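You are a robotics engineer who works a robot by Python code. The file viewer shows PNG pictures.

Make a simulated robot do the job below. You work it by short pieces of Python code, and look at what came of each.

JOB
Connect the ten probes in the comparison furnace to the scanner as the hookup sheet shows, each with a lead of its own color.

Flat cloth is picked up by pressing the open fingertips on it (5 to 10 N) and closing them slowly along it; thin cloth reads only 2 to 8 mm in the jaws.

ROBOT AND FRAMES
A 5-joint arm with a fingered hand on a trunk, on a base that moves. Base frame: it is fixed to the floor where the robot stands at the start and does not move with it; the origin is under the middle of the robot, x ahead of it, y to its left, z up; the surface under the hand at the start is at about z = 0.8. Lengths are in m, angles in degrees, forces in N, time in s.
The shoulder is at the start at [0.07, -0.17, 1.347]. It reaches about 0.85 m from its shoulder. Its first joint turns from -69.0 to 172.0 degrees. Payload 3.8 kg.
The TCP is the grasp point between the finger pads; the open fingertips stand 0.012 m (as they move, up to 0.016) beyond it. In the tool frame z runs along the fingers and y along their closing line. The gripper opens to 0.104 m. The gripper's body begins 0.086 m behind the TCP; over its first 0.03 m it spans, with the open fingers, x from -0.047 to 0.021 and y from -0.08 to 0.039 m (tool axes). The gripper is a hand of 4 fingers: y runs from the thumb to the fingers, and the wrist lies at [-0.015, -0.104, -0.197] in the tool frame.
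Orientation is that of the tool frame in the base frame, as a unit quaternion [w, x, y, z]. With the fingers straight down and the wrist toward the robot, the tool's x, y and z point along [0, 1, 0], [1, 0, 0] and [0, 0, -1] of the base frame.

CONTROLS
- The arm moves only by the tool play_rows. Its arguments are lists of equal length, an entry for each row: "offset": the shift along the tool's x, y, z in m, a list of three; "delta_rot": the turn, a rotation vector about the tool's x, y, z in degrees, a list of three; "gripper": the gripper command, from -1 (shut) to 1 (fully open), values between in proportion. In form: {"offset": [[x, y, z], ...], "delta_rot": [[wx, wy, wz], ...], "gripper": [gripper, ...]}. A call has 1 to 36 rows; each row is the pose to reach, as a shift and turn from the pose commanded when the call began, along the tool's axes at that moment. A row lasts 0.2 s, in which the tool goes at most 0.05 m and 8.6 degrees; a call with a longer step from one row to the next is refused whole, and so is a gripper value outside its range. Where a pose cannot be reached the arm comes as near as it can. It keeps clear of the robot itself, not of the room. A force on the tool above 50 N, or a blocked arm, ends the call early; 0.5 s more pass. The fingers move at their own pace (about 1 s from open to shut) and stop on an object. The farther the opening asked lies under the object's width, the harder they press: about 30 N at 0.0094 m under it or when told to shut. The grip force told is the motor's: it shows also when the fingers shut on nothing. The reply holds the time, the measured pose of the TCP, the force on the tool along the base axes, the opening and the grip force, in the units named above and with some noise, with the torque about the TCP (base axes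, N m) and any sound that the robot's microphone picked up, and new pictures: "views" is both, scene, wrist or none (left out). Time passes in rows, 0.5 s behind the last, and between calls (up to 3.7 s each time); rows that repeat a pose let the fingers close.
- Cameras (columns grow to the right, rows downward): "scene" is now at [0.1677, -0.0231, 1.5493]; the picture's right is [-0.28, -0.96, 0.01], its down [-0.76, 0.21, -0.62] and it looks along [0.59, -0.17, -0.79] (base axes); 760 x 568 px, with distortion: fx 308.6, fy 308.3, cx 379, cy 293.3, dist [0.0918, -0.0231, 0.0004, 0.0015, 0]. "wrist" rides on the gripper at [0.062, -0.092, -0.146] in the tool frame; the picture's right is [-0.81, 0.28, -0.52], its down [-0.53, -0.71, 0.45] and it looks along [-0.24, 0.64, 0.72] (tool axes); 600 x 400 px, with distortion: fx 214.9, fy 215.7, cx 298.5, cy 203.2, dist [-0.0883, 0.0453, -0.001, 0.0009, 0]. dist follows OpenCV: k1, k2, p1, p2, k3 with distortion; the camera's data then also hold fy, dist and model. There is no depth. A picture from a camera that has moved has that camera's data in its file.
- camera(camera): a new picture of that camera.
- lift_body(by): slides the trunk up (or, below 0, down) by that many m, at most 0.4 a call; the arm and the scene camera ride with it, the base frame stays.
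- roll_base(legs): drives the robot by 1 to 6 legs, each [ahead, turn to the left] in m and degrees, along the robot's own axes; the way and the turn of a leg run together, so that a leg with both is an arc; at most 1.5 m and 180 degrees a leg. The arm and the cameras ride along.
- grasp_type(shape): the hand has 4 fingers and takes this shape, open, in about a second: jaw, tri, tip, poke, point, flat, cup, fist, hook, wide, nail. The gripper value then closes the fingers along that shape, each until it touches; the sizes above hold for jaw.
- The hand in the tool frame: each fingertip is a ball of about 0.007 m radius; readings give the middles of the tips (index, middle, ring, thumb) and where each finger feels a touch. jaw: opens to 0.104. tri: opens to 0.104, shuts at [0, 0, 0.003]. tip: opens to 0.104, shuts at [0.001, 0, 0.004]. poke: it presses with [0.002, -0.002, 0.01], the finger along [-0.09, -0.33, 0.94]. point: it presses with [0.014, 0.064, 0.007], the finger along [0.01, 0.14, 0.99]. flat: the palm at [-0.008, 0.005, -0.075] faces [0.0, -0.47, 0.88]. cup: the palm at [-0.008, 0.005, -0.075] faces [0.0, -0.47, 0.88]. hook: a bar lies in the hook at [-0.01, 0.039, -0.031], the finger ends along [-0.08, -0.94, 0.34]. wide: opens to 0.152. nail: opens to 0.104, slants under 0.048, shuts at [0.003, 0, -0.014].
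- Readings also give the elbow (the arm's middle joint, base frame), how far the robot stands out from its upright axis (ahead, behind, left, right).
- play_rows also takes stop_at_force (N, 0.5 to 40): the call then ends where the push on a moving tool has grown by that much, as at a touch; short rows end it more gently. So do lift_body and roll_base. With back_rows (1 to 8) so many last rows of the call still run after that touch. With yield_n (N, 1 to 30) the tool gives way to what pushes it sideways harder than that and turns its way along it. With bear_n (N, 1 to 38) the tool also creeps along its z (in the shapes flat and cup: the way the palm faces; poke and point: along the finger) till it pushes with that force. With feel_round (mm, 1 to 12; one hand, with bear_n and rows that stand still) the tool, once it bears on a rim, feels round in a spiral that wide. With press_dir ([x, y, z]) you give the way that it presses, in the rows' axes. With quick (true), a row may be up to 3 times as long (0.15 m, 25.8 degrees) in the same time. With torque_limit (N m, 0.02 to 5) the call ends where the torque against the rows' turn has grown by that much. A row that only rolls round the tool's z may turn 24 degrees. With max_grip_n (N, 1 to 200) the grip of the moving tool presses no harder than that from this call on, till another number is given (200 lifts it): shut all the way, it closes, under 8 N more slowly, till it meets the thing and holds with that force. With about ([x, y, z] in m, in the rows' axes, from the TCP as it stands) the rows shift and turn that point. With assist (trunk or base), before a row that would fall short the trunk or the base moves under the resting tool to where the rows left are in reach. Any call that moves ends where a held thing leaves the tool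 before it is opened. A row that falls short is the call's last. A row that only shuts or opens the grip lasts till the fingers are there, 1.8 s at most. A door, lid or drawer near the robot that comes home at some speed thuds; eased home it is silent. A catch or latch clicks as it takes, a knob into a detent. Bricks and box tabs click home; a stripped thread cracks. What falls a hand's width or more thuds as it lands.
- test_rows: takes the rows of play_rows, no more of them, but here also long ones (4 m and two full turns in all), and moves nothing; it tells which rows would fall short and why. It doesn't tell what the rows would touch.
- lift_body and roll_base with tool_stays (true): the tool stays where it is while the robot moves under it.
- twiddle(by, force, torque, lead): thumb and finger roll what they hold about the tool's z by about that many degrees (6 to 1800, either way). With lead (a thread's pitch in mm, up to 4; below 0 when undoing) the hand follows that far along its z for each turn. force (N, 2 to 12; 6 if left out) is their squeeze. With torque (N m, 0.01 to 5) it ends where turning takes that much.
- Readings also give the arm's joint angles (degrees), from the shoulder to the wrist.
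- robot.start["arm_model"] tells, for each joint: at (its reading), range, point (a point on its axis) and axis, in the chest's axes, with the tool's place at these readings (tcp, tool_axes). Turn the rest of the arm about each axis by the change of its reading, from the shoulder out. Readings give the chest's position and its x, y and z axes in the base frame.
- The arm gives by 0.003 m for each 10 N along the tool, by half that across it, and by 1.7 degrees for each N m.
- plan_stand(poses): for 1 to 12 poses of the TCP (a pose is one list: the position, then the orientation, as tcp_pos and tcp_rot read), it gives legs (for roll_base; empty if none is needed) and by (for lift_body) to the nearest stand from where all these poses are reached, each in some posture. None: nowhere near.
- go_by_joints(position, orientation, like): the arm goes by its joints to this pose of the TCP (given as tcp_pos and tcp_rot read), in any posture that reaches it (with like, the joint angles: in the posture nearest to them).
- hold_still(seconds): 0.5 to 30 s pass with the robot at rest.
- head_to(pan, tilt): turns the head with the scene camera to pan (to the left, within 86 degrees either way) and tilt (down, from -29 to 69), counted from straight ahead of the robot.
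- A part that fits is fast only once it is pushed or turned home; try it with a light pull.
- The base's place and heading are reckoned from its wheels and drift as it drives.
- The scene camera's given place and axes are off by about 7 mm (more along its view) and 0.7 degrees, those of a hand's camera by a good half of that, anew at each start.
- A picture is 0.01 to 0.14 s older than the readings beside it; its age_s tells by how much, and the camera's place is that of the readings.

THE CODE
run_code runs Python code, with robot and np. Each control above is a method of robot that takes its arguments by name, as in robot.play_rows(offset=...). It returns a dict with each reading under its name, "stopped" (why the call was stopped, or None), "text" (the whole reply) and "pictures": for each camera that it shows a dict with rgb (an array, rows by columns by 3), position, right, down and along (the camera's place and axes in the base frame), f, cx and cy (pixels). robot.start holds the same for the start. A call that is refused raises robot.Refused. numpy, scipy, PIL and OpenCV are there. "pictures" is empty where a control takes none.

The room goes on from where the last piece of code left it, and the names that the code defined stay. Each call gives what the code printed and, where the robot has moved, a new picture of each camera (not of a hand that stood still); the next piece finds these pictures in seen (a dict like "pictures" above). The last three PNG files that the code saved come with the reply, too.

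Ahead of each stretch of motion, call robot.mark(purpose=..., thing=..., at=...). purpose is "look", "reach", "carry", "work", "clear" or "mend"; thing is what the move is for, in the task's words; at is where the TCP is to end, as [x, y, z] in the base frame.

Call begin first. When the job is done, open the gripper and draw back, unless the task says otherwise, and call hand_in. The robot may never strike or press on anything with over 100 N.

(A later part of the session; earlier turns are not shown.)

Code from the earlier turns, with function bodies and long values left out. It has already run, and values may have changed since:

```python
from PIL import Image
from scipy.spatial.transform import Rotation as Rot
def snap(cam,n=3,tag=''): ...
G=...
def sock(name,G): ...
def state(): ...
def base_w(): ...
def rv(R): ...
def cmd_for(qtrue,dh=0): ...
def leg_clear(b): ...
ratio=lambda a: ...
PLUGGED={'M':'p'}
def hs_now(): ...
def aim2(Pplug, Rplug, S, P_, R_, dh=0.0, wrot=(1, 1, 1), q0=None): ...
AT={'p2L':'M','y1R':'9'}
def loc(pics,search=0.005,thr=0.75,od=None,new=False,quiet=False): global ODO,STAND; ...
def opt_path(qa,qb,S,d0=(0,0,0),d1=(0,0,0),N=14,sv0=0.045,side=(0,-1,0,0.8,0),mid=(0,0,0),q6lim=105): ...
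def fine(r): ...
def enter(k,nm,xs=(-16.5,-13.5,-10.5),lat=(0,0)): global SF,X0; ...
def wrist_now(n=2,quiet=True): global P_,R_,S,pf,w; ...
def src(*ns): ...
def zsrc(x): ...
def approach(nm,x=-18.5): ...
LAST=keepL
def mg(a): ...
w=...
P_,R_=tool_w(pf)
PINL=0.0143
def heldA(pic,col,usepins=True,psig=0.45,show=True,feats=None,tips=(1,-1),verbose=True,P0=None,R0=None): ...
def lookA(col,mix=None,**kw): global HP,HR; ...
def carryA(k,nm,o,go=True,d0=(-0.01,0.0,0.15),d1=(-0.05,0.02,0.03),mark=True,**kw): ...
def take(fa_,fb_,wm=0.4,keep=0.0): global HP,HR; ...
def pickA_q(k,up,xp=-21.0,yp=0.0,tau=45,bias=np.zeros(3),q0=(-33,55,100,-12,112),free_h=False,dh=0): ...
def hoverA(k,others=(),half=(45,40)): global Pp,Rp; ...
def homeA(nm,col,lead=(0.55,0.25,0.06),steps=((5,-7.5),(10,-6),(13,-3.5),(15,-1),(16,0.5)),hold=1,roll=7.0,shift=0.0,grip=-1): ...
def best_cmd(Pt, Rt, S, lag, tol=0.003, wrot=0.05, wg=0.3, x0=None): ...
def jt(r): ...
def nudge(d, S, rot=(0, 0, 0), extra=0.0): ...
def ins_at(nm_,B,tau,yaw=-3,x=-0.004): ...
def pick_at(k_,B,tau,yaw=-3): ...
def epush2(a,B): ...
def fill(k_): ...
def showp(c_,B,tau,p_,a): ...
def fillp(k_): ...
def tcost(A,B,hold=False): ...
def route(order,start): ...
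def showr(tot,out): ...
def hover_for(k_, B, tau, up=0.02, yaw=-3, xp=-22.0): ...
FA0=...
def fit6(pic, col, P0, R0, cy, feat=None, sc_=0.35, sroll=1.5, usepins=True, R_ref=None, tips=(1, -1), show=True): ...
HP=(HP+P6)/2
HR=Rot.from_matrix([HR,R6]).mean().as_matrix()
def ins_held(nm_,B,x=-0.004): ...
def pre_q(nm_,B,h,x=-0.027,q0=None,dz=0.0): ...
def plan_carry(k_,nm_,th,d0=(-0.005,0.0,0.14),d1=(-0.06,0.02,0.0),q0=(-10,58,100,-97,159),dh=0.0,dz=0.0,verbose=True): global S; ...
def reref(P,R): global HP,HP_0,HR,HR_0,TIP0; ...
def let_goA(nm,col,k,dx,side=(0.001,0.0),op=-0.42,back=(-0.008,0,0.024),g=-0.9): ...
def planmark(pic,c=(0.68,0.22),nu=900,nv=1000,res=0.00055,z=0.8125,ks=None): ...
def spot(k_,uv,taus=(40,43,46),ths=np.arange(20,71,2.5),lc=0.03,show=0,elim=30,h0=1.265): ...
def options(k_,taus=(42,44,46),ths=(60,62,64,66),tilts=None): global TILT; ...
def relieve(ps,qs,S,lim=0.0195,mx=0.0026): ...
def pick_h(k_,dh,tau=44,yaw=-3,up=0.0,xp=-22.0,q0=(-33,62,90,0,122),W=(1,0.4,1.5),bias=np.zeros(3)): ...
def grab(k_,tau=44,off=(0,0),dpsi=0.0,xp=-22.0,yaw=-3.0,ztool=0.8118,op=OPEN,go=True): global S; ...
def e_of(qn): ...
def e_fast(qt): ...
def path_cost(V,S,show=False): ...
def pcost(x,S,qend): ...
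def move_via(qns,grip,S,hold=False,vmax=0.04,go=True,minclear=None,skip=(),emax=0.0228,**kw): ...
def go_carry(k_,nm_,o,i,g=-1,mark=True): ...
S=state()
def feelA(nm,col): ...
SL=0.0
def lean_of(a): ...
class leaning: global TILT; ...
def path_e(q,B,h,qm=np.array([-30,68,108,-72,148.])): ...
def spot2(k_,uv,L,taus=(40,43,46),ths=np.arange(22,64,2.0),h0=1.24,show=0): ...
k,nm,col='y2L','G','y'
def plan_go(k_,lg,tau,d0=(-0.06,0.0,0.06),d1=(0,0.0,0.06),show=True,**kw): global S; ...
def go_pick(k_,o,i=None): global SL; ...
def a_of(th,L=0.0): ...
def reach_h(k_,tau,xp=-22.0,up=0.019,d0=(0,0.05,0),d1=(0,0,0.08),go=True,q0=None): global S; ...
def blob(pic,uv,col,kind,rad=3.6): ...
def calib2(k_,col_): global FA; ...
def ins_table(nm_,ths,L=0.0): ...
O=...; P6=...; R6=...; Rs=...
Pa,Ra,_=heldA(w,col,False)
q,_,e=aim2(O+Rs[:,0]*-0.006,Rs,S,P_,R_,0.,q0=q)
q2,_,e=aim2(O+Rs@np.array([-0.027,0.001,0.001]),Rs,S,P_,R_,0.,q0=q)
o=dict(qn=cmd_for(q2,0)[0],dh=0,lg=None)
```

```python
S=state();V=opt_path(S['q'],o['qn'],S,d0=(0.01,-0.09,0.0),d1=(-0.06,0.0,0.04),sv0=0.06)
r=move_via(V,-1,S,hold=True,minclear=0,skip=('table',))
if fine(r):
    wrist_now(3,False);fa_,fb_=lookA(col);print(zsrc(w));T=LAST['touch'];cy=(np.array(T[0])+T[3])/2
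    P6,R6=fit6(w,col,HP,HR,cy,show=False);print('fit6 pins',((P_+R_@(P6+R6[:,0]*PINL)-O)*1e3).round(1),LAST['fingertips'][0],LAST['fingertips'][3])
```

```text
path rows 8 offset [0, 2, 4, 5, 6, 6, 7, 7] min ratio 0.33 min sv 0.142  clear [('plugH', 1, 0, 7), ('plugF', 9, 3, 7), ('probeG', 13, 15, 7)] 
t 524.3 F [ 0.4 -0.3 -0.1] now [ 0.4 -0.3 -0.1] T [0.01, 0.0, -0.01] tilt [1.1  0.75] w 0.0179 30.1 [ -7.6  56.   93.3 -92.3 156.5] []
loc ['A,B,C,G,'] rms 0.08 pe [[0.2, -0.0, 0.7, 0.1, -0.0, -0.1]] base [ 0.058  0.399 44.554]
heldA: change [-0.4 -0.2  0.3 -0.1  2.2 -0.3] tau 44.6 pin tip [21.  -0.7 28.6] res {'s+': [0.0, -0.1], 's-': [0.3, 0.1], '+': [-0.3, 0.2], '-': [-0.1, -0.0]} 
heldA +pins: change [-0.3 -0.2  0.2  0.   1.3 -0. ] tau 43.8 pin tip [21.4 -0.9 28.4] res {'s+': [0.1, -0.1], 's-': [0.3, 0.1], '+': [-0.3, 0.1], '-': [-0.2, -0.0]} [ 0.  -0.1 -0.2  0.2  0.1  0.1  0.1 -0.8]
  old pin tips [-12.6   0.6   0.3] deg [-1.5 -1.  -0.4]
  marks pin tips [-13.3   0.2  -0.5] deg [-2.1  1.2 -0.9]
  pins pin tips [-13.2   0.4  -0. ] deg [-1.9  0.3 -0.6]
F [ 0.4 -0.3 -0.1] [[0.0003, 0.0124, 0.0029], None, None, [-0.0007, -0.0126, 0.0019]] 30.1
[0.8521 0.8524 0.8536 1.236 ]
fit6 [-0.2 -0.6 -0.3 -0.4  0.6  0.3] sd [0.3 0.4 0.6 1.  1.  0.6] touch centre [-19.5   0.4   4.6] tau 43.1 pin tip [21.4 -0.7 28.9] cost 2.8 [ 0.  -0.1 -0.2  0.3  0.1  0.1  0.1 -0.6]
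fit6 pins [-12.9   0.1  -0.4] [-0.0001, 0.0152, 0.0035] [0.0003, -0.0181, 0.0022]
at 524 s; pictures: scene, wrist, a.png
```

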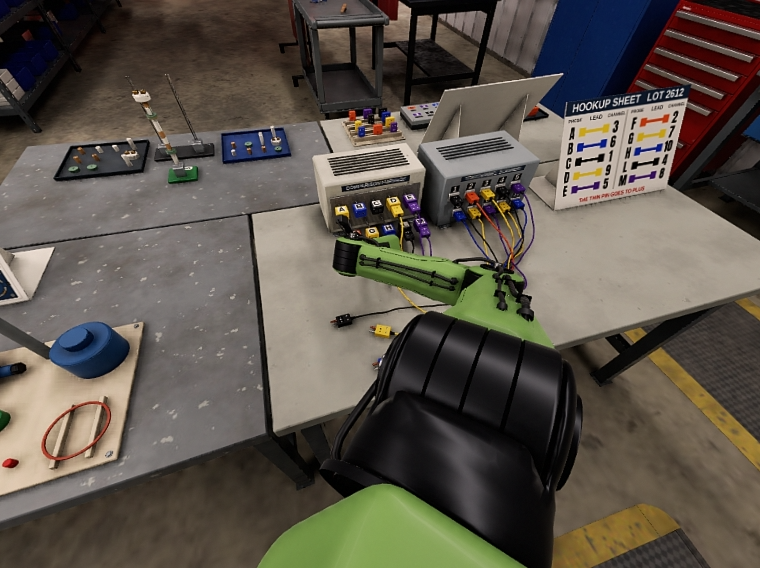

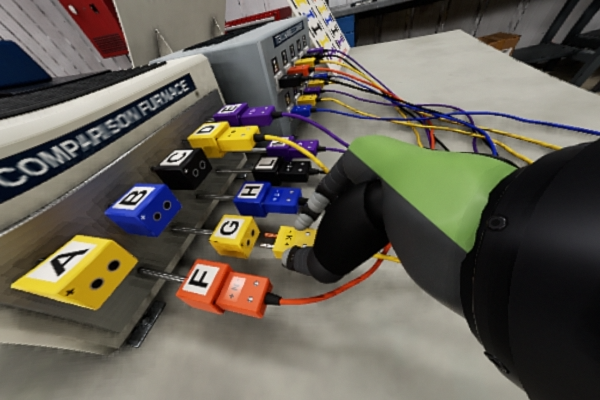

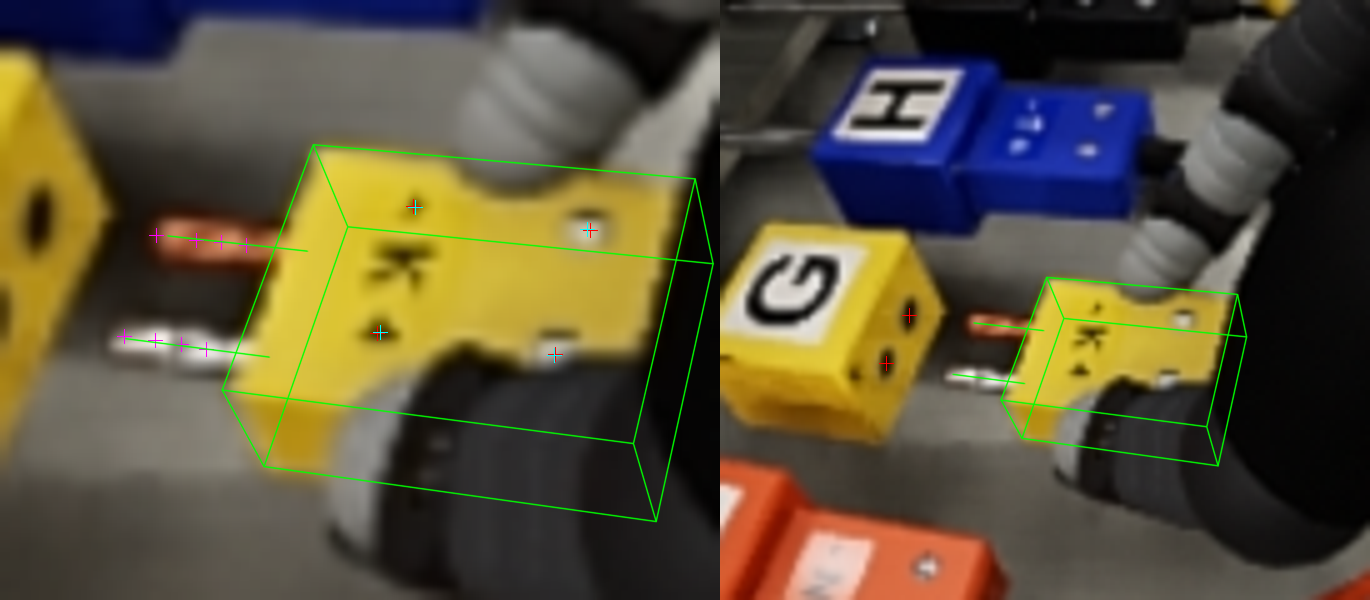

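```python
import time
take(fa_,fb_,keep=0.3)
print('HP',HP*1e3,'deg',np.degrees(rv(HR)))
r=approach(nm,x=-18.3)
wrist_now(3,False)
fa_,fb_=lookA(col)
```

```text
HP [11.1039 -0.6349 18.6152] deg [166.4644  -2.7109  66.623 ]
turn left [-1.1 -0.8 -0.4] [-0.9 -0.7 -0.4] e 7 
t 525.1 F [-0.9  0.5 -0.5] now [-0.9  0.5 -0.5] T [-0.01, 0.01, 0.02] tilt [1.1  0.74] w 0.0179 29.9 [ -6.6  55.9  91.3 -90.  156.8] []
loc ['A,B,C,G,*'] rms 0.08 pe [[0.7, -0.4, 0.5, 0.0, -0.0, 0.0]] base [ 0.059  0.399 44.578]
heldA: change [-0.4 -0.2  0.3 -0.1  2.1 -0.3] tau 44.6 pin tip [21.  -0.8 28.6] res {'s+': [0.0, -0.1], 's-': [0.3, 0.1], '+': [-0.3, 0.1], '-': [-0.1, -0.0]} 
heldA +pins: change [-0.4 -0.2  0.3  0.   0.4  0.6] tau 42.9 pin tip [21.8 -1.3 28. ] res {'s+': [0.1, -0.1], 's-': [0.3, 0.1], '+': [-0.3, 0.1], '-': [-0.3, -0.0]} [ 0.1  0.1 -0.1  0.1  0.1  0.  -0.  -1. ]
  old pin tips [-3.2 -0.2 -0.1] deg [-0.8 -0.8 -0.5]
  marks pin tips [-3.4 -0.4 -0.5] deg [-1.1  0.1 -0.8]
  pins pin tips [-3.3  0.1  0.5] deg [-0.9 -1.5  0.1]
F [-0.9  0.5 -0.5] [[0.0, 0.0119, 0.0047], None, None, [0.0006, -0.0132, 0.0019]] 29.9
at 525 s; pictures: scene, wrist, a.png
```

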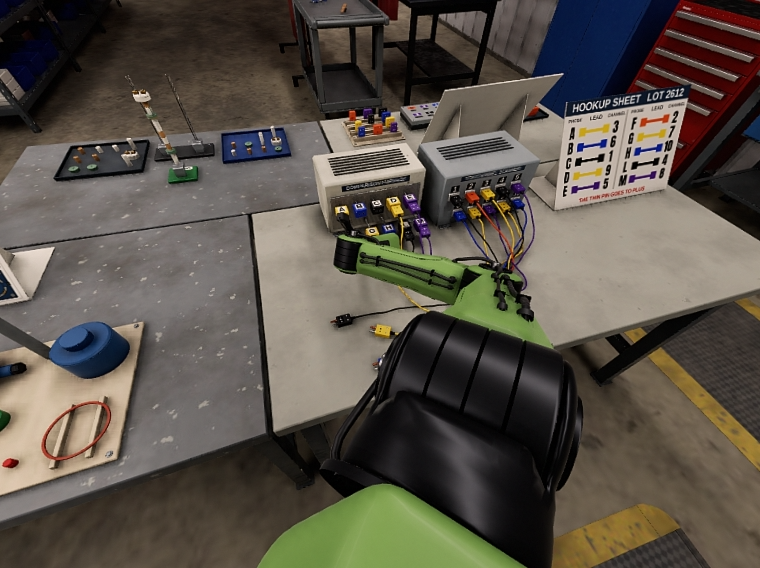

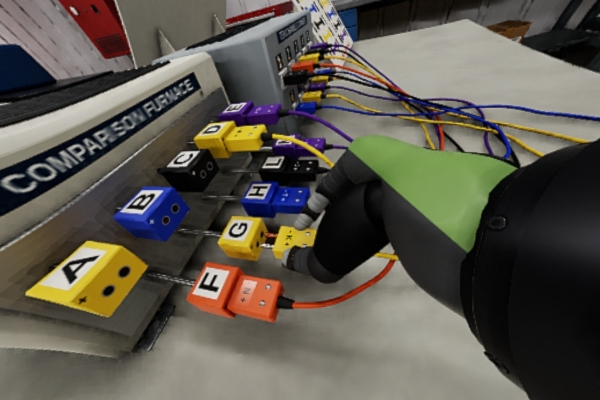

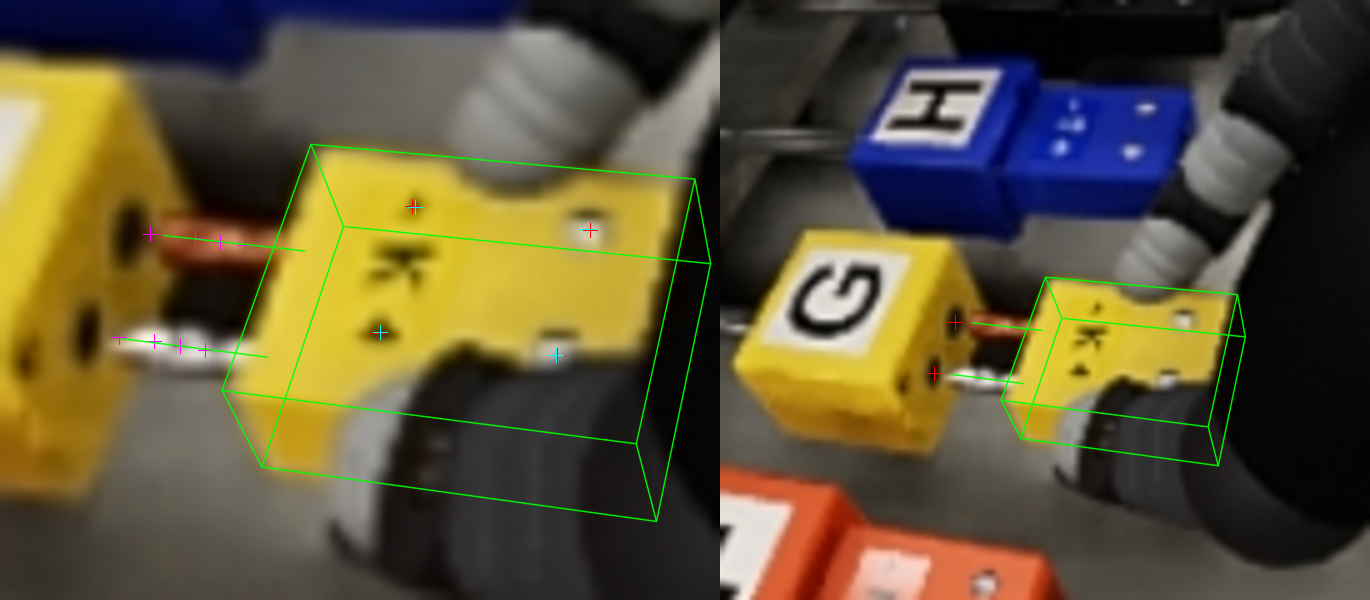

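```python
take(fa_,fb_,keep=0.5)
ok=enter(k,nm,xs=(-16,-13.3,-10.3))
print(ok)
fa_,fb_=lookA(col,tips=())
```

```text
turn left [-0.9 -0.7 -0.4] [-0.7 -0.5 -0.3] e 7 
t 526.2 F [-1.2 -0.5 -0.7] now [-1.2 -0.5 -0.7] T [-0.01, -0.01, -0.03] tilt [1.1  0.74] w 0.0181 30.5 [ -5.1  55.6  89.7 -89.2 155.3] []
face [-11.   -0.2   0.2] F [-1.2 -0.5 -0.7]
True
heldA: change [-0.6 -0.1  0.3 -0.2  3.5  0.2] tau 46.0 pin tip [20.2 -1.  29. ] res {'s+': [-0.1, -0.1], 's-': [0.3, 0.1], '+': [-0.1, 0.1], '-': [-0.1, -0.0]} 
heldA +pins: change [-0.6 -0.1  0.3 -0.2  3.5  0.2] tau 46.0 pin tip [20.2 -1.  29. ] res {'s+': [-0.1, -0.1], 's-': [0.3, 0.1], '+': [-0.1, 0.1], '-': [-0.1, -0.0]} 
  old pin tips [ 3.3 -0.3  0.3] deg [-0.8 -0.4 -0.3]
  marks pin tips [ 2.9 -0.3 -1. ] deg [-1.   1.9 -0.2]
  pins pin tips [ 2.9 -0.3 -1. ] deg [-1.   1.9 -0.2]
F [-1.2 -0.5 -0.7] [[0.0003, 0.0122, 0.0039], None, None, [0.0007, -0.0125, 0.0019]] 30.5
at 526 s; pictures: scene, wrist, a.png
```

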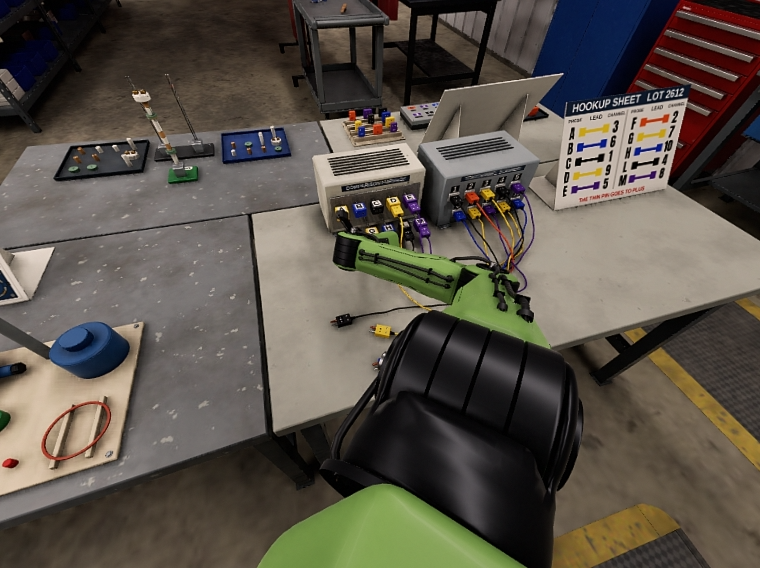

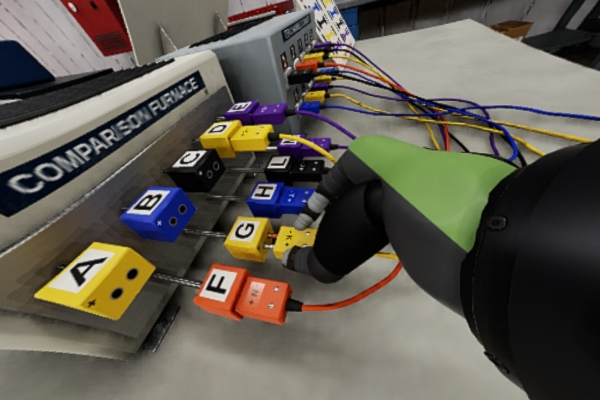

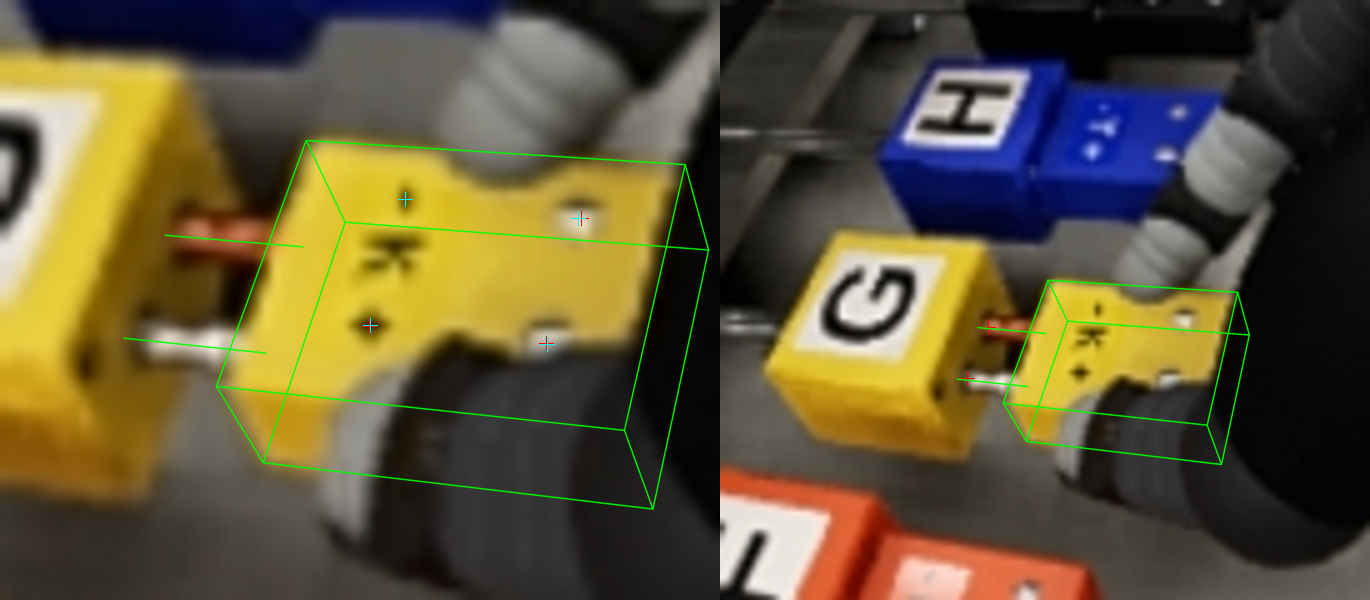

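```python
for t in LAST['touch']:
    if t is not None: print((HR.T@(np.array(t)-HP)*1e3).round(1))
X0=-10.9
ok=homeA(nm,col,lead=(0.72,0.40,0.02),steps=((0,-8),(1.5,-5.5),(6,-4.3),(12,-2.8),(16,-1)),hold=0,roll=5.5,grip=-1)
print(ok)
```

```text
[-18.2 -12.5   2.8]
[-18.7  12.2   5.1]
t 527.7 F [-13.8  -6.5   1.7] now [-13.8  -6.5   1.7] T [-0.06, 0.06, -0.16] tilt [1.03 0.6 ] w 0.0194 30.4 [  2.1  52.9  83.8 -89.8 153.7] ['heard: snap']
gap to command 6.6
tips [[0.2, 19.4, 3.5], [-2.9, -14.4, 1.8]] in socket frame [[-16.4, -16.4, 3.2], [-16.2, 17.5, 4.6]] hand [ 4.   1.2 -6.2] [[-0.0009, 0.0156, 0.0044], None, None, [-0.0031, -0.0102, 0.0019]]
force [-13.8  -6.5   1.7] moment at the pins [-0.022 -0.016  0.016]
seat: face at 1.6 side [ 0.1 -0.1] deg [ 0.3 -0.7  1. ] cost 1.5 ['s+', 's-', '+', '-']
True
at 528 s; pictures: scene, wrist, a.png
```

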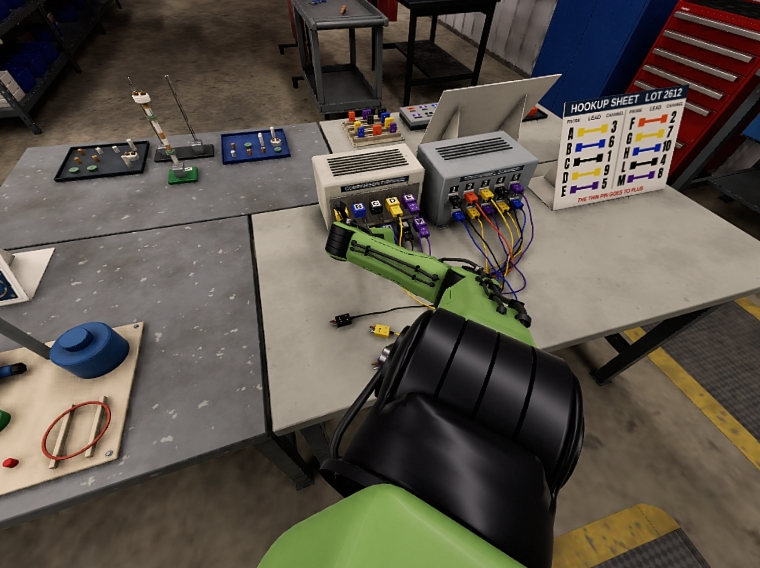

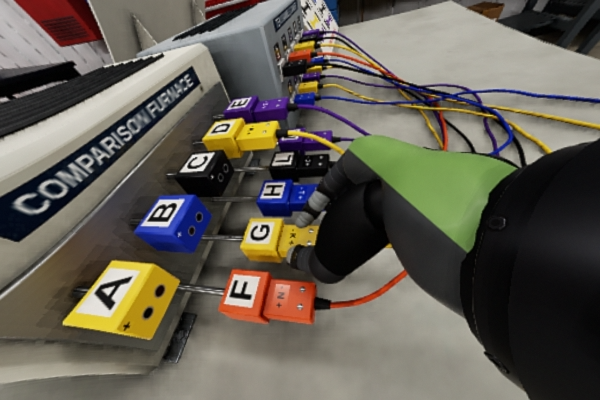

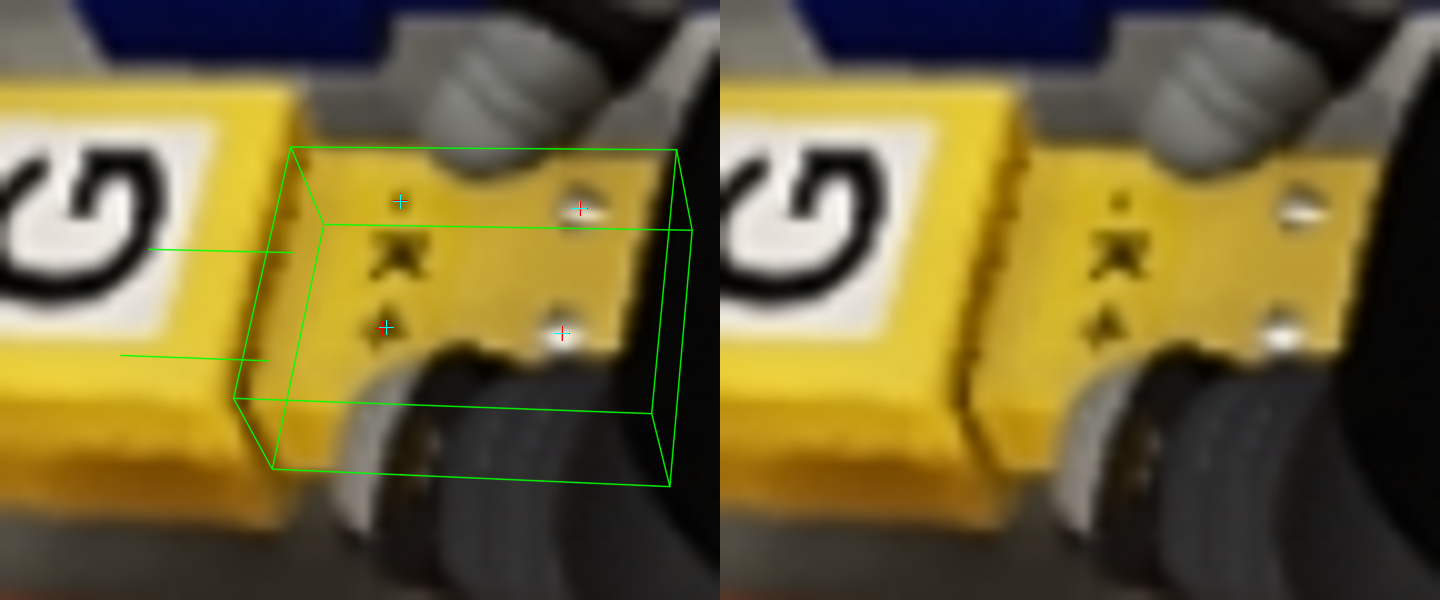

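```python
r=let_goA(nm,col,k,0.012,g=-1,back=(-0.012,0,0.026))
wrist_now(3,False)
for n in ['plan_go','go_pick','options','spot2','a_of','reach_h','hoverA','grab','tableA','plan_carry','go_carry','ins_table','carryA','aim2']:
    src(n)
```

```text
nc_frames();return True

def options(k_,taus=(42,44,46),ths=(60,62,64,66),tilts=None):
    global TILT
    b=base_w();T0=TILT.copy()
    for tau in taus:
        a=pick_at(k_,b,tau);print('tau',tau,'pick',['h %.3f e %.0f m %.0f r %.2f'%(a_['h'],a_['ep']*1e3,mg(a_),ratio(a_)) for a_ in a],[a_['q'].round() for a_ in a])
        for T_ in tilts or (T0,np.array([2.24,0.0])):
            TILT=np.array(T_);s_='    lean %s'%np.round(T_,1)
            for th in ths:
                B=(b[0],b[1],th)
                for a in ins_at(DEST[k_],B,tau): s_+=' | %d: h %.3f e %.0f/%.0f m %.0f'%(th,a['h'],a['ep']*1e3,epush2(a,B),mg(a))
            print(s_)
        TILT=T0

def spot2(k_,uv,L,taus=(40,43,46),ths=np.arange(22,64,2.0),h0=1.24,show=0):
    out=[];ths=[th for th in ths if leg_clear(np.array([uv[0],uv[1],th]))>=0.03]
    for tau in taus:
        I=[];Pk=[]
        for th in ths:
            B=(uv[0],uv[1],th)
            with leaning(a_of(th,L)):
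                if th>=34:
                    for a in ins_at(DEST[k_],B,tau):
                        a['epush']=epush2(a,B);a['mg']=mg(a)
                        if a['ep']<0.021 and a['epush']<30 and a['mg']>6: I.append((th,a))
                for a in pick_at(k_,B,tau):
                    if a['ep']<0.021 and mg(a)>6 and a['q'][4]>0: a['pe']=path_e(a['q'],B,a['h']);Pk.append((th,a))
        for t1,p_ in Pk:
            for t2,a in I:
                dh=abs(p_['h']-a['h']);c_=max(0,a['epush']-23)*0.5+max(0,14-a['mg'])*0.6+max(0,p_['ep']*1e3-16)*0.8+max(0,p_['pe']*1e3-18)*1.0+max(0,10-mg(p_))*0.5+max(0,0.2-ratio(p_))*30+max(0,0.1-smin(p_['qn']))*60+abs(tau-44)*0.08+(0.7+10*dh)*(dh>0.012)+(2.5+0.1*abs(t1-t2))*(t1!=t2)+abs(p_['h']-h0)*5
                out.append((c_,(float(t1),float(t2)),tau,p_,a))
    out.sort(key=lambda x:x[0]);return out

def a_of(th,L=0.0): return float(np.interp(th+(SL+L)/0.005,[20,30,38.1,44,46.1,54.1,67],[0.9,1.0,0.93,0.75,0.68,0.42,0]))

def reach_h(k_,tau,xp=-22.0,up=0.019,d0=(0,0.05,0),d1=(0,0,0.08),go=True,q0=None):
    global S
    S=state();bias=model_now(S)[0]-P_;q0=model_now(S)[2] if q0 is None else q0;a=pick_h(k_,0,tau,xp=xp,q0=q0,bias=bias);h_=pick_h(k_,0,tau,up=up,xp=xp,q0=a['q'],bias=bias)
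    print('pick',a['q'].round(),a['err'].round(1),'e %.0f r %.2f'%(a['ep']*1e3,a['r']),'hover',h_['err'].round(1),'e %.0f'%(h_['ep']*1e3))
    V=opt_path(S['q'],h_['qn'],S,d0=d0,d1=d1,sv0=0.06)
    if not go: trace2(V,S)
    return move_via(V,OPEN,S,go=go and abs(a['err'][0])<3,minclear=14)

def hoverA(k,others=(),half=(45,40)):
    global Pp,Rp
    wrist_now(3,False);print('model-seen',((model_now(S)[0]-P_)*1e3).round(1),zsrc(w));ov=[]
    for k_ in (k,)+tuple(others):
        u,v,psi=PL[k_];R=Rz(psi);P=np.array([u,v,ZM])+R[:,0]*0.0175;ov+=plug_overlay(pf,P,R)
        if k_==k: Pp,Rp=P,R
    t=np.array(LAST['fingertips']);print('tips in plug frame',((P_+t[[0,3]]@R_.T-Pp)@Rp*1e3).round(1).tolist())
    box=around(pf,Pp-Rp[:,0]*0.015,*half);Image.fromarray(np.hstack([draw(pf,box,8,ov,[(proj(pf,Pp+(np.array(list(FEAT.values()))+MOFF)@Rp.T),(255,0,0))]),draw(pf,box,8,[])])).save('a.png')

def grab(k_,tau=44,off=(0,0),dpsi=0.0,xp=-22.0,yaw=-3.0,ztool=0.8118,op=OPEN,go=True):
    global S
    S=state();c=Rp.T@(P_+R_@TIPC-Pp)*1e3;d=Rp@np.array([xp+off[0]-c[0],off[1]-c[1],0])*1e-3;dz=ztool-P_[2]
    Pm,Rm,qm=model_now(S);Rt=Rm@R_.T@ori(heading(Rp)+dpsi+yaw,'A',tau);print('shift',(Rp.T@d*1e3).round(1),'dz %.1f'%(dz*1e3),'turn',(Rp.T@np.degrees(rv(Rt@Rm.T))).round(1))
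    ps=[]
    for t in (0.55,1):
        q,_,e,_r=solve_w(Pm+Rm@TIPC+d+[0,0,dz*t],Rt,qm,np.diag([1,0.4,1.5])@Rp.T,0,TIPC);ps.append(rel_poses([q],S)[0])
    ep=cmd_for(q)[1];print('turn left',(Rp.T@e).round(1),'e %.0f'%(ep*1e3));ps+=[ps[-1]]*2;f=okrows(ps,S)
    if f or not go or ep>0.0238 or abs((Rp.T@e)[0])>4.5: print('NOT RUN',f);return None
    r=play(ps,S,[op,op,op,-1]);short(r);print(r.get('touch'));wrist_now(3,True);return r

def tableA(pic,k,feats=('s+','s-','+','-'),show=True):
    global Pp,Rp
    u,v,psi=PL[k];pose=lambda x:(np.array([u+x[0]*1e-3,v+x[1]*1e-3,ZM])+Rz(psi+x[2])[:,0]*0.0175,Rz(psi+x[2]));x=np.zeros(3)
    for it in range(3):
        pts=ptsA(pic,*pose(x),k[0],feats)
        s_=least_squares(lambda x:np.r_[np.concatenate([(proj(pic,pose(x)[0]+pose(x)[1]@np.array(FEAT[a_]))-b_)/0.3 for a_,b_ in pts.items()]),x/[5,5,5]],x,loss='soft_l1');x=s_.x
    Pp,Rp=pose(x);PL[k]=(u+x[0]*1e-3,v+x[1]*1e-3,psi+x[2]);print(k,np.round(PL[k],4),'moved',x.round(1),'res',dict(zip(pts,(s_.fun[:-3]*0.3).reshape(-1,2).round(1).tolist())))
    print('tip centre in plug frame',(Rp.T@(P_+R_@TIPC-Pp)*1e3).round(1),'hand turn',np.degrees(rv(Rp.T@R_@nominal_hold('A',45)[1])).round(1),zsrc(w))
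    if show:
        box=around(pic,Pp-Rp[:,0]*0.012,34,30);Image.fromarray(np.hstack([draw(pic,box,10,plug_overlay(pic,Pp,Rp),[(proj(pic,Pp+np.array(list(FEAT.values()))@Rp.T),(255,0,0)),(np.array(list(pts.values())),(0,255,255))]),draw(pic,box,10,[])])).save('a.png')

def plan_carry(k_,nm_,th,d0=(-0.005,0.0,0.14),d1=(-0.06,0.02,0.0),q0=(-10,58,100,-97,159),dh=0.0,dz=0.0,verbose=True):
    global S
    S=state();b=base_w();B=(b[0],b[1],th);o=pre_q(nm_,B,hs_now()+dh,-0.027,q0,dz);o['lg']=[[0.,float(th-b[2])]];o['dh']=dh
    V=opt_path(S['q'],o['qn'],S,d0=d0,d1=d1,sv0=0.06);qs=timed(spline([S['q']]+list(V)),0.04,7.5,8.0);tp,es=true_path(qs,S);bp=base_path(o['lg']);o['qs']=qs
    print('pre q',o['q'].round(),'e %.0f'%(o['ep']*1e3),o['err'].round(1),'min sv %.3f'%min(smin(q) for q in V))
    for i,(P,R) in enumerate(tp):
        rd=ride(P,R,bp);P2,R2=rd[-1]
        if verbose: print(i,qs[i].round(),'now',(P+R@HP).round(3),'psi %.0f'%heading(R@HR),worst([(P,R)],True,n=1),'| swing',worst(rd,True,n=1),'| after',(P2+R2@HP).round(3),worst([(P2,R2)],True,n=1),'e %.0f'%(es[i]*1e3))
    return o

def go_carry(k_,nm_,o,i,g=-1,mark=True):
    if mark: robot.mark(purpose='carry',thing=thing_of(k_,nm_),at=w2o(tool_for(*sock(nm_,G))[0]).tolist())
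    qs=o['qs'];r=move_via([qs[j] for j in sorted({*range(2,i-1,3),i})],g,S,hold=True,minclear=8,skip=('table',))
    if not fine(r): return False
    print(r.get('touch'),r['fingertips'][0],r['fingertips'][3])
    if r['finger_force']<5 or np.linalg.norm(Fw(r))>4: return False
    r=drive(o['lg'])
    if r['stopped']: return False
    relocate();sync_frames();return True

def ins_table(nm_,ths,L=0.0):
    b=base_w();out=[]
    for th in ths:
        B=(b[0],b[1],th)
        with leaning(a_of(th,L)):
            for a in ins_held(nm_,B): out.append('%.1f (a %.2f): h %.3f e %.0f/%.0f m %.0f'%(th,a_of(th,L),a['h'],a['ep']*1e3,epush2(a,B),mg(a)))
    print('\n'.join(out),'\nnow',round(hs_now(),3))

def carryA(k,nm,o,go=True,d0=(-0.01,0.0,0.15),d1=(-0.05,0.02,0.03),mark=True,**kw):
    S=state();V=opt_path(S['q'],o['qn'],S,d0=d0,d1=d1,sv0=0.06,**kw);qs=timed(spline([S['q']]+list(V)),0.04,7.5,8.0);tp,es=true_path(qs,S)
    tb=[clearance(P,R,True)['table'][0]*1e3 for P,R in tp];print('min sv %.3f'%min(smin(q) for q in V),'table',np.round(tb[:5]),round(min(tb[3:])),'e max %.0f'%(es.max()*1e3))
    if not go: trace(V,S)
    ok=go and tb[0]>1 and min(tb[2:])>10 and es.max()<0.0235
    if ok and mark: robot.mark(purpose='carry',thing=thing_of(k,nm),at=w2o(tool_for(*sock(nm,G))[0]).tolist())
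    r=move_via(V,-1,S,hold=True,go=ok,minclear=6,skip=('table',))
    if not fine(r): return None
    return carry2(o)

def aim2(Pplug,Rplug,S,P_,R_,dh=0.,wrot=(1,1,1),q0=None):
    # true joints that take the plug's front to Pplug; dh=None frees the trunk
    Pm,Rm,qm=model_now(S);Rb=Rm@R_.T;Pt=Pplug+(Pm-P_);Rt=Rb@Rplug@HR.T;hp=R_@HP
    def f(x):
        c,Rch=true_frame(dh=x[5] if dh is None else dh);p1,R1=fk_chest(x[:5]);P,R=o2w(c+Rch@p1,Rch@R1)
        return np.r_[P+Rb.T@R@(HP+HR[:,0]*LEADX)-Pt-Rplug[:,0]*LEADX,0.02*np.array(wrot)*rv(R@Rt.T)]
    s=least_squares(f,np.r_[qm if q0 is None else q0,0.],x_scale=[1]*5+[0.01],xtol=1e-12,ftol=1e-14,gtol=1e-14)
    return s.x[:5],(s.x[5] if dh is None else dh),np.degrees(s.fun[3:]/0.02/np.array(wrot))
at 530 s; pictures: scene, wrist
```

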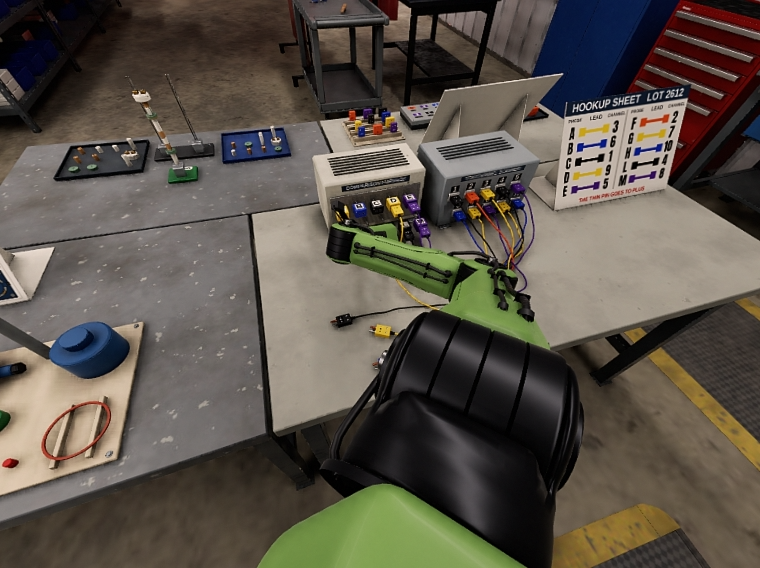

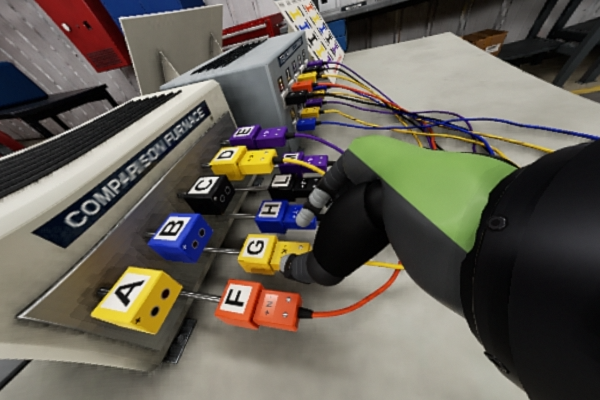

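```python
print(LAST['text'][:900])
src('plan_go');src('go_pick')
print(PLUGGED,AT,base_w(),SL,hs_now())
```

```text
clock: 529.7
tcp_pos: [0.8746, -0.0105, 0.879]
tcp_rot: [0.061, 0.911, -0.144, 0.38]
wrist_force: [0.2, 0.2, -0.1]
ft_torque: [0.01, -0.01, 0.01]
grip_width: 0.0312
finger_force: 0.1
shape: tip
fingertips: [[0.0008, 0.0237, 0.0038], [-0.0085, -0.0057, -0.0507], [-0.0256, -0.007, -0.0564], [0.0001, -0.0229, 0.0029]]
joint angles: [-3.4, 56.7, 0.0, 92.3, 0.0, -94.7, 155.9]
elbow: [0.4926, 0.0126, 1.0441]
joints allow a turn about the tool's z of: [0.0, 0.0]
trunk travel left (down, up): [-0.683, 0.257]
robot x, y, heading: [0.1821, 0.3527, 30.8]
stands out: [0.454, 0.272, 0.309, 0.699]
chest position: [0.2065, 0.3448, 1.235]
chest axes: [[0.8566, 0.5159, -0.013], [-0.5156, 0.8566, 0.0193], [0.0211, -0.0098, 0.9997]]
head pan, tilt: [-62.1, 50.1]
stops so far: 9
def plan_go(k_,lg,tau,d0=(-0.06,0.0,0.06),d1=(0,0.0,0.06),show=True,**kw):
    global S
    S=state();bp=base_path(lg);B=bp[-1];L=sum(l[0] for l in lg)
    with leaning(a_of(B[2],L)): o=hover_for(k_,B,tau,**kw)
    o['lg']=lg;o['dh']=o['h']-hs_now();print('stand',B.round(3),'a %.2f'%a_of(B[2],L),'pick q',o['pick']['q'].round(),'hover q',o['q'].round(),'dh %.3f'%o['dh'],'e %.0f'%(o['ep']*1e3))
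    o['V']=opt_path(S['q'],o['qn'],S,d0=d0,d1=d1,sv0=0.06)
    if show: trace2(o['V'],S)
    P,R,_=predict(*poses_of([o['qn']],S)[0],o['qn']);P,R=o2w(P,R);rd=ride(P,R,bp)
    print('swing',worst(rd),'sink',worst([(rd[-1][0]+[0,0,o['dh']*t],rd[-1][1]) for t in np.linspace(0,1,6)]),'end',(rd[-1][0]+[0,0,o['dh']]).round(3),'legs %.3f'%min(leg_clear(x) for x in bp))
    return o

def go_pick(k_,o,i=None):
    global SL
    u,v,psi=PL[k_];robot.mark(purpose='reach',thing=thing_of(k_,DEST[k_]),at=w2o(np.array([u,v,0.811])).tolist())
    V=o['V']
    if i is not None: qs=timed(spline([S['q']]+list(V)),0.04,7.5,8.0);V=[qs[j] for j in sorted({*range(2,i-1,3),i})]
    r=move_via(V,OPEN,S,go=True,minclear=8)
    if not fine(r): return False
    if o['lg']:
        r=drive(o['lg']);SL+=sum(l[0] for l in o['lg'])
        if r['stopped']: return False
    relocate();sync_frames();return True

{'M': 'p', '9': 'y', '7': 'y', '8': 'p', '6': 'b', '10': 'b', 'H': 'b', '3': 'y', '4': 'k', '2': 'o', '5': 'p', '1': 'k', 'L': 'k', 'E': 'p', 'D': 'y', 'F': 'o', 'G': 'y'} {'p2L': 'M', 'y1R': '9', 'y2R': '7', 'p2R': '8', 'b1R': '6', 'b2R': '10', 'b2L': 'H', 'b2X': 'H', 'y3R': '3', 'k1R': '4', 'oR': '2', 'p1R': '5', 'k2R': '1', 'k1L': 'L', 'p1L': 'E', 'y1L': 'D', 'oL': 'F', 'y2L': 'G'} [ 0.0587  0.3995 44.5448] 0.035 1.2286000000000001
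at 530 s; pictures: none, as the robot has not moved
```

```python
b=base_w();t0=time.time()
for L in (0.0,0.03):
    uv=b[:2]+L*np.array([np.cos(np.radians(42)),np.sin(np.radians(42))])
    out=spot2('k2L',uv,L,taus=(40,43,46),ths=np.array([32,34,36,38,40,42,44.6,46,48,50,52]),h0=hs_now())
    print('L',L,uv.round(3),round(time.time()-t0))
    for c_,(t1,t2),tau,p_,a in out[:8]:
        print('  %.2f pick %.1f h %.3f e %.0f pe %.0f m %.0f r %.2f | ins %.1f h %.3f e %.0f/%.0f m %.0f tau %d'%(c_,t1,p_['h'],p_['ep']*1e3,p_['pe']*1e3,mg(p_),ratio(p_),t2,a['h'],a['ep']*1e3,a['epush'],a['mg'],tau),p_['q'].round(),a['q'].round())
```

```text
L 0.0 [0.059 0.399] 1
  6.93 pick 40.0 h 1.309 e 19 pe 20 m 30 r 0.34 | ins 40.0 h 1.217 e 13/11 m 22 tau 40 [-35.  50.  99. -12. 106.] [ 14.  54.  83. -93. 135.]
  7.29 pick 40.0 h 1.316 e 19 pe 21 m 31 r 0.34 | ins 40.0 h 1.202 e 13/11 m 22 tau 43 [-34.  49.  95.  -7. 106.] [ 13.  56.  86. -93. 138.]
  7.29 pick 42.0 h 1.344 e 19 pe 20 m 32 r 0.42 | ins 42.0 h 1.258 e 12/12 m 26 tau 40 [-33.  45.  92.  -8. 102.] [  9.  54.  80. -89. 140.]
  7.41 pick 42.0 h 1.348 e 19 pe 21 m 33 r 0.41 | ins 42.0 h 1.243 e 11/12 m 26 tau 43 [-32.  44.  88.  -3. 102.] [  8.  56.  83. -89. 143.]
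  7.76 pick 42.0 h 1.351 e 19 pe 21 m 34 r 0.41 | ins 42.0 h 1.226 e 11/12 m 25 tau 46 [-31.  43.  85.   2. 103.] [  6.  57.  86. -90. 146.]
  7.79 pick 40.0 h 1.320 e 19 pe 21 m 32 r 0.35 | ins 40.0 h 1.185 e 13/11 m 21 tau 46 [-33.  47.  92.  -2. 106.] [ 11.  57.  89. -94. 141.]
  8.26 pick 40.0 h 1.309 e 19 pe 20 m 30 r 0.34 | ins 44.6 h 1.300 e 10/12 m 27 tau 40 [-35.  50.  99. -12. 106.] [  5.  54.  76. -84. 145.]
  8.40 pick 40.0 h 1.309 e 19 pe 20 m 30 r 0.34 | ins 46.0 h 1.319 e 10/13 m 24 tau 40 [-35.  50.  99. -12. 106.] [  3.  53.  73. -81. 148.]
L 0.03 [0.081 0.42 ] 2
  2.76 pick 38.0 h 1.319 e 16 pe 18 m 29 r 0.35 | ins 38.0 h 1.229 e 8/11 m 21 tau 40 [-36.  48. 100. -11. 102.] [ 10.  54.  88. -94. 137.]
  3.18 pick 38.0 h 1.323 e 17 pe 18 m 30 r 0.35 | ins 38.0 h 1.213 e 7/11 m 21 tau 43 [-35.  47.  96.  -6. 102.] [  9.  55.  91. -94. 140.]
  3.71 pick 36.0 h 1.287 e 16 pe 18 m 28 r 0.27 | ins 42.0 h 1.297 e 5/12 m 26 tau 40 [-37.  54. 105. -15. 106.] [  2.  54.  82. -86. 146.]
  3.71 pick 34.0 h 1.257 e 16 pe 18 m 27 r 0.21 | ins 40.0 h 1.266 e 6/12 m 25 tau 40 [-38.  59. 111. -18. 111.] [  6.  54.  85. -90. 142.]
  3.77 pick 38.0 h 1.326 e 17 pe 19 m 31 r 0.34 | ins 38.0 h 1.197 e 7/11 m 20 tau 46 [-35.  46.  94.  -1. 103.] [  7.  57.  93. -95. 143.]
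  4.17 pick 40.0 h 1.352 e 17 pe 19 m 31 r 0.43 | ins 40.0 h 1.266 e 6/12 m 25 tau 40 [-34.  43.  93.  -7.  98.] [  6.  54.  85. -90. 142.]
  4.33 pick 38.0 h 1.319 e 16 pe 18 m 29 r 0.35 | ins 44.6 h 1.330 e 4/16 m 22 tau 40 [-36.  48. 100. -11. 102.] [ -2.  53.  78. -82. 150.]
  4.35 pick 40.0 h 1.355 e 17 pe 19 m 32 r 0.42 | ins 40.0 h 1.250 e 6/12 m 25 tau 43 [-34.  43.  90.  -2.  99.] [  4.  56.  88. -90. 145.]
at 530 s; pictures: none, as the robot has not moved
```

```python
b=base_w();t0=time.time()
for L in (0.02,0.035,0.05):
    uv=b[:2]+L*np.array([np.cos(np.radians(40)),np.sin(np.radians(40))])
    print('L',L,uv.round(3),[ (th,round(leg_clear(np.array([uv[0],uv[1],th])),3)) for th in (22,26,30,40,50)])
    for k_ in ('k2L','b1L','y3L'):
        out=spot2(k_,uv,L,taus=(40,43,46),ths=np.arange(20,56,2.0),h0=hs_now())
        for c_,(t1,t2),tau,p_,a in out[:4]:
            print('  %s %.2f pick %.1f (a %.2f) h %.3f e %.0f pe %.0f m %.0f r %.2f | ins %.1f (a %.2f) h %.3f e %.0f/%.0f m %.0f tau %d'%(k_,c_,t1,a_of(t1,L),p_['h'],p_['ep']*1e3,p_['pe']*1e3,mg(p_),ratio(p_),t2,a_of(t2,L),a['h'],a['ep']*1e3,a['epush'],a['mg'],tau),p_['q'].round(),a['q'].round())
```

```text
L 0.02 [0.074 0.412] [(22, np.float64(0.096)), (26, np.float64(0.088)), (30, np.float64(0.079)), (40, np.float64(0.09)), (50, np.float64(0.092))]
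  k2L 4.00 pick 38.0 (a 0.59) h 1.305 e 17 pe 19 m 29 r 0.32 | ins 38.0 (a 0.59) h 1.209 e 10/10 m 19 tau 40 [-36.  51. 101. -13. 105.] [ 13.  54.  88. -96. 135.]
  k2L 4.47 pick 38.0 (a 0.59) h 1.311 e 17 pe 19 m 30 r 0.32 | ins 38.0 (a 0.59) h 1.194 e 10/10 m 19 tau 43 [-35.  49.  98.  -8. 105.] [ 12.  56.  90. -96. 137.]
  k2L 4.65 pick 40.0 (a 0.52) h 1.338 e 18 pe 19 m 31 r 0.40 | ins 40.0 (a 0.52) h 1.252 e 9/11 m 24 tau 40 [-34.  46.  95.  -9. 101.] [  8.  54.  84. -91. 140.]
  k2L 4.97 pick 40.0 (a 0.52) h 1.342 e 18 pe 19 m 32 r 0.39 | ins 40.0 (a 0.52) h 1.236 e 8/11 m 24 tau 43 [-34.  44.  92.  -4. 101.] [  7.  56.  87. -91. 143.]
  b1L 11.25 pick 36.0 (a 0.65) h 1.429 e 14 pe 22 m 26 r 0.53 | ins 50.0 (a 0.20) h 1.317 e 8/19 m 15 tau 43 [-39.  30.  77.  18.  84.] [ -4.  55.  82. -88. 157.]
  b1L 11.28 pick 34.0 (a 0.72) h 1.405 e 14 pe 23 m 24 r 0.47 | ins 50.0 (a 0.20) h 1.317 e 8/19 m 15 tau 43 [-41.  33.  84.  14.  86.] [ -4.  55.  82. -88. 157.]
  b1L 11.32 pick 36.0 (a 0.65) h 1.429 e 14 pe 22 m 26 r 0.53 | ins 48.0 (a 0.26) h 1.290 e 2/13 m 18 tau 43 [-39.  30.  77.  18.  84.] [ -1.  55.  85. -91. 154.]
  b1L 11.35 pick 34.0 (a 0.72) h 1.405 e 14 pe 23 m 24 r 0.47 | ins 48.0 (a 0.26) h 1.290 e 2/13 m 18 tau 43 [-41.  33.  84.  14.  86.] [ -1.  55.  85. -91. 154.]
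L 0.035 [0.086 0.422] [(22, np.float64(0.082)), (26, np.float64(0.074)), (30, np.float64(0.066)), (40, np.float64(0.078)), (50, np.float64(0.079))]
  k2L 2.39 pick 36.0 (a 0.55) h 1.293 e 15 pe 17 m 28 r 0.29 | ins 36.0 (a 0.55) h 1.189 e 8/10 m 16 tau 40 [-37.  52. 105. -14. 105.] [ 15.  54.  92. -99. 132.]
  k2L 2.54 pick 38.0 (a 0.49) h 1.325 e 16 pe 18 m 29 r 0.36 | ins 38.0 (a 0.49) h 1.237 e 6/11 m 21 tau 40 [-36.  47.  99. -10. 101.] [  9.  54.  88. -94. 138.]
  k2L 2.60 pick 38.0 (a 0.49) h 1.329 e 16 pe 18 m 30 r 0.36 | ins 38.0 (a 0.49) h 1.221 e 6/11 m 21 tau 43 [-35.  46.  96.  -5. 101.] [  7.  55.  91. -94. 141.]
  k2L 3.18 pick 38.0 (a 0.49) h 1.332 e 16 pe 18 m 31 r 0.36 | ins 38.0 (a 0.49) h 1.204 e 6/11 m 21 tau 46 [-35.  45.  93.  -1. 102.] [  6.  57.  94. -94. 144.]
  b1L 10.42 pick 34.0 (a 0.62) h 1.415 e 14 pe 22 m 24 r 0.49 | ins 48.0 (a 0.16) h 1.304 e 9/20 m 16 tau 43 [-42.  31.  82.  16.  84.] [ -5.  55.  86. -91. 156.]
  b1L 10.43 pick 32.0 (a 0.68) h 1.393 e 14 pe 22 m 22 r 0.42 | ins 48.0 (a 0.16) h 1.304 e 9/20 m 16 tau 43 [-44.  34.  88.  13.  86.] [ -5.  55.  86. -91. 156.]
  b1L 10.50 pick 34.0 (a 0.62) h 1.415 e 14 pe 22 m 24 r 0.49 | ins 46.0 (a 0.23) h 1.276 e 1/14 m 20 tau 43 [-42.  31.  82.  16.  84.] [ -1.  56.  89. -94. 152.]
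  b1L 10.51 pick 32.0 (a 0.68) h 1.393 e 14 pe 22 m 22 r 0.42 | ins 46.0 (a 0.23) h 1.276 e 1/14 m 20 tau 43 [-44.  34.  88.  13.  86.] [ -1.  56.  89. -94. 152.]
L 0.05 [0.097 0.432] [(22, np.float64(0.068)), (26, np.float64(0.059)), (30, np.float64(0.057)), (40, np.float64(0.067)), (50, np.float64(0.066))]
  k2L 2.35 pick 36.0 (a 0.46) h 1.317 e 15 pe 17 m 28 r 0.32 | ins 36.0 (a 0.46) h 1.204 e 4/12 m 18 tau 43 [-37.  47. 100.  -7. 102.] [  9.  55.  95. -97. 139.]
  k2L 2.38 pick 36.0 (a 0.46) h 1.313 e 14 pe 16 m 28 r 0.33 | ins 36.0 (a 0.46) h 1.220 e 4/12 m 19 tau 40 [-37.  49. 102. -12. 101.] [ 10.  54.  92. -96. 136.]
  k2L 2.43 pick 38.0 (a 0.39) h 1.347 e 16 pe 17 m 30 r 0.39 | ins 38.0 (a 0.39) h 1.242 e 2/12 m 22 tau 43 [-35.  43.  93.  -3.  98.] [  3.  56.  92. -93. 144.]
  k2L 2.47 pick 38.0 (a 0.39) h 1.345 e 16 pe 17 m 29 r 0.41 | ins 38.0 (a 0.39) h 1.258 e 3/12 m 23 tau 40 [-36.  44.  96.  -8.  97.] [  5.  54.  89. -92. 141.]
  b1L 9.45 pick 32.0 (a 0.59) h 1.402 e 13 pe 21 m 22 r 0.44 | ins 46.0 (a 0.13) h 1.291 e 10/21 m 17 tau 43 [-44.  33.  86.  15.  84.] [ -5.  56.  91. -94. 155.]
  b1L 9.45 pick 30.0 (a 0.65) h 1.381 e 13 pe 21 m 20 r 0.38 | ins 46.0 (a 0.13) h 1.291 e 10/21 m 17 tau 43 [-46.  35.  91.  11.  86.] [ -5.  56.  91. -94. 155.]
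  b1L 9.53 pick 32.0 (a 0.59) h 1.395 e 12 pe 21 m 22 r 0.41 | ins 44.0 (a 0.20) h 1.243 e 3/15 m 17 tau 46 [-44.  33.  85.  18.  87.] [ -2.  58.  96. -98. 154.]
  b1L 9.55 pick 32.0 (a 0.59) h 1.402 e 13 pe 21 m 22 r 0.44 | ins 44.0 (a 0.20) h 1.261 e 4/16 m 18 tau 43 [-44.  33.  86.  15.  84.] [ -1.  56.  93. -97. 151.]
at 530 s; pictures: none, as the robot has not moved
```

```python
sc=snap('scene',4);ps_,=loc([sc],quiet=False)
planmark(ps_,c=(0.62,0.26),nu=900,nv=900,res=0.0005).save('a.png')
Image.fromarray(sc['rgb'].astype(np.uint8)).crop((300,270,480,390)).resize((1080,720),Image.BICUBIC).save('b.png')
```

```text
loc ['B,*****'] rms 0.09 pe [[-0.0, 0.1, 0.1, -0.0, -0.0, 0.0]] base [ 0.058  0.399 44.571]
at 530 s; pictures: a.png, b.png
```

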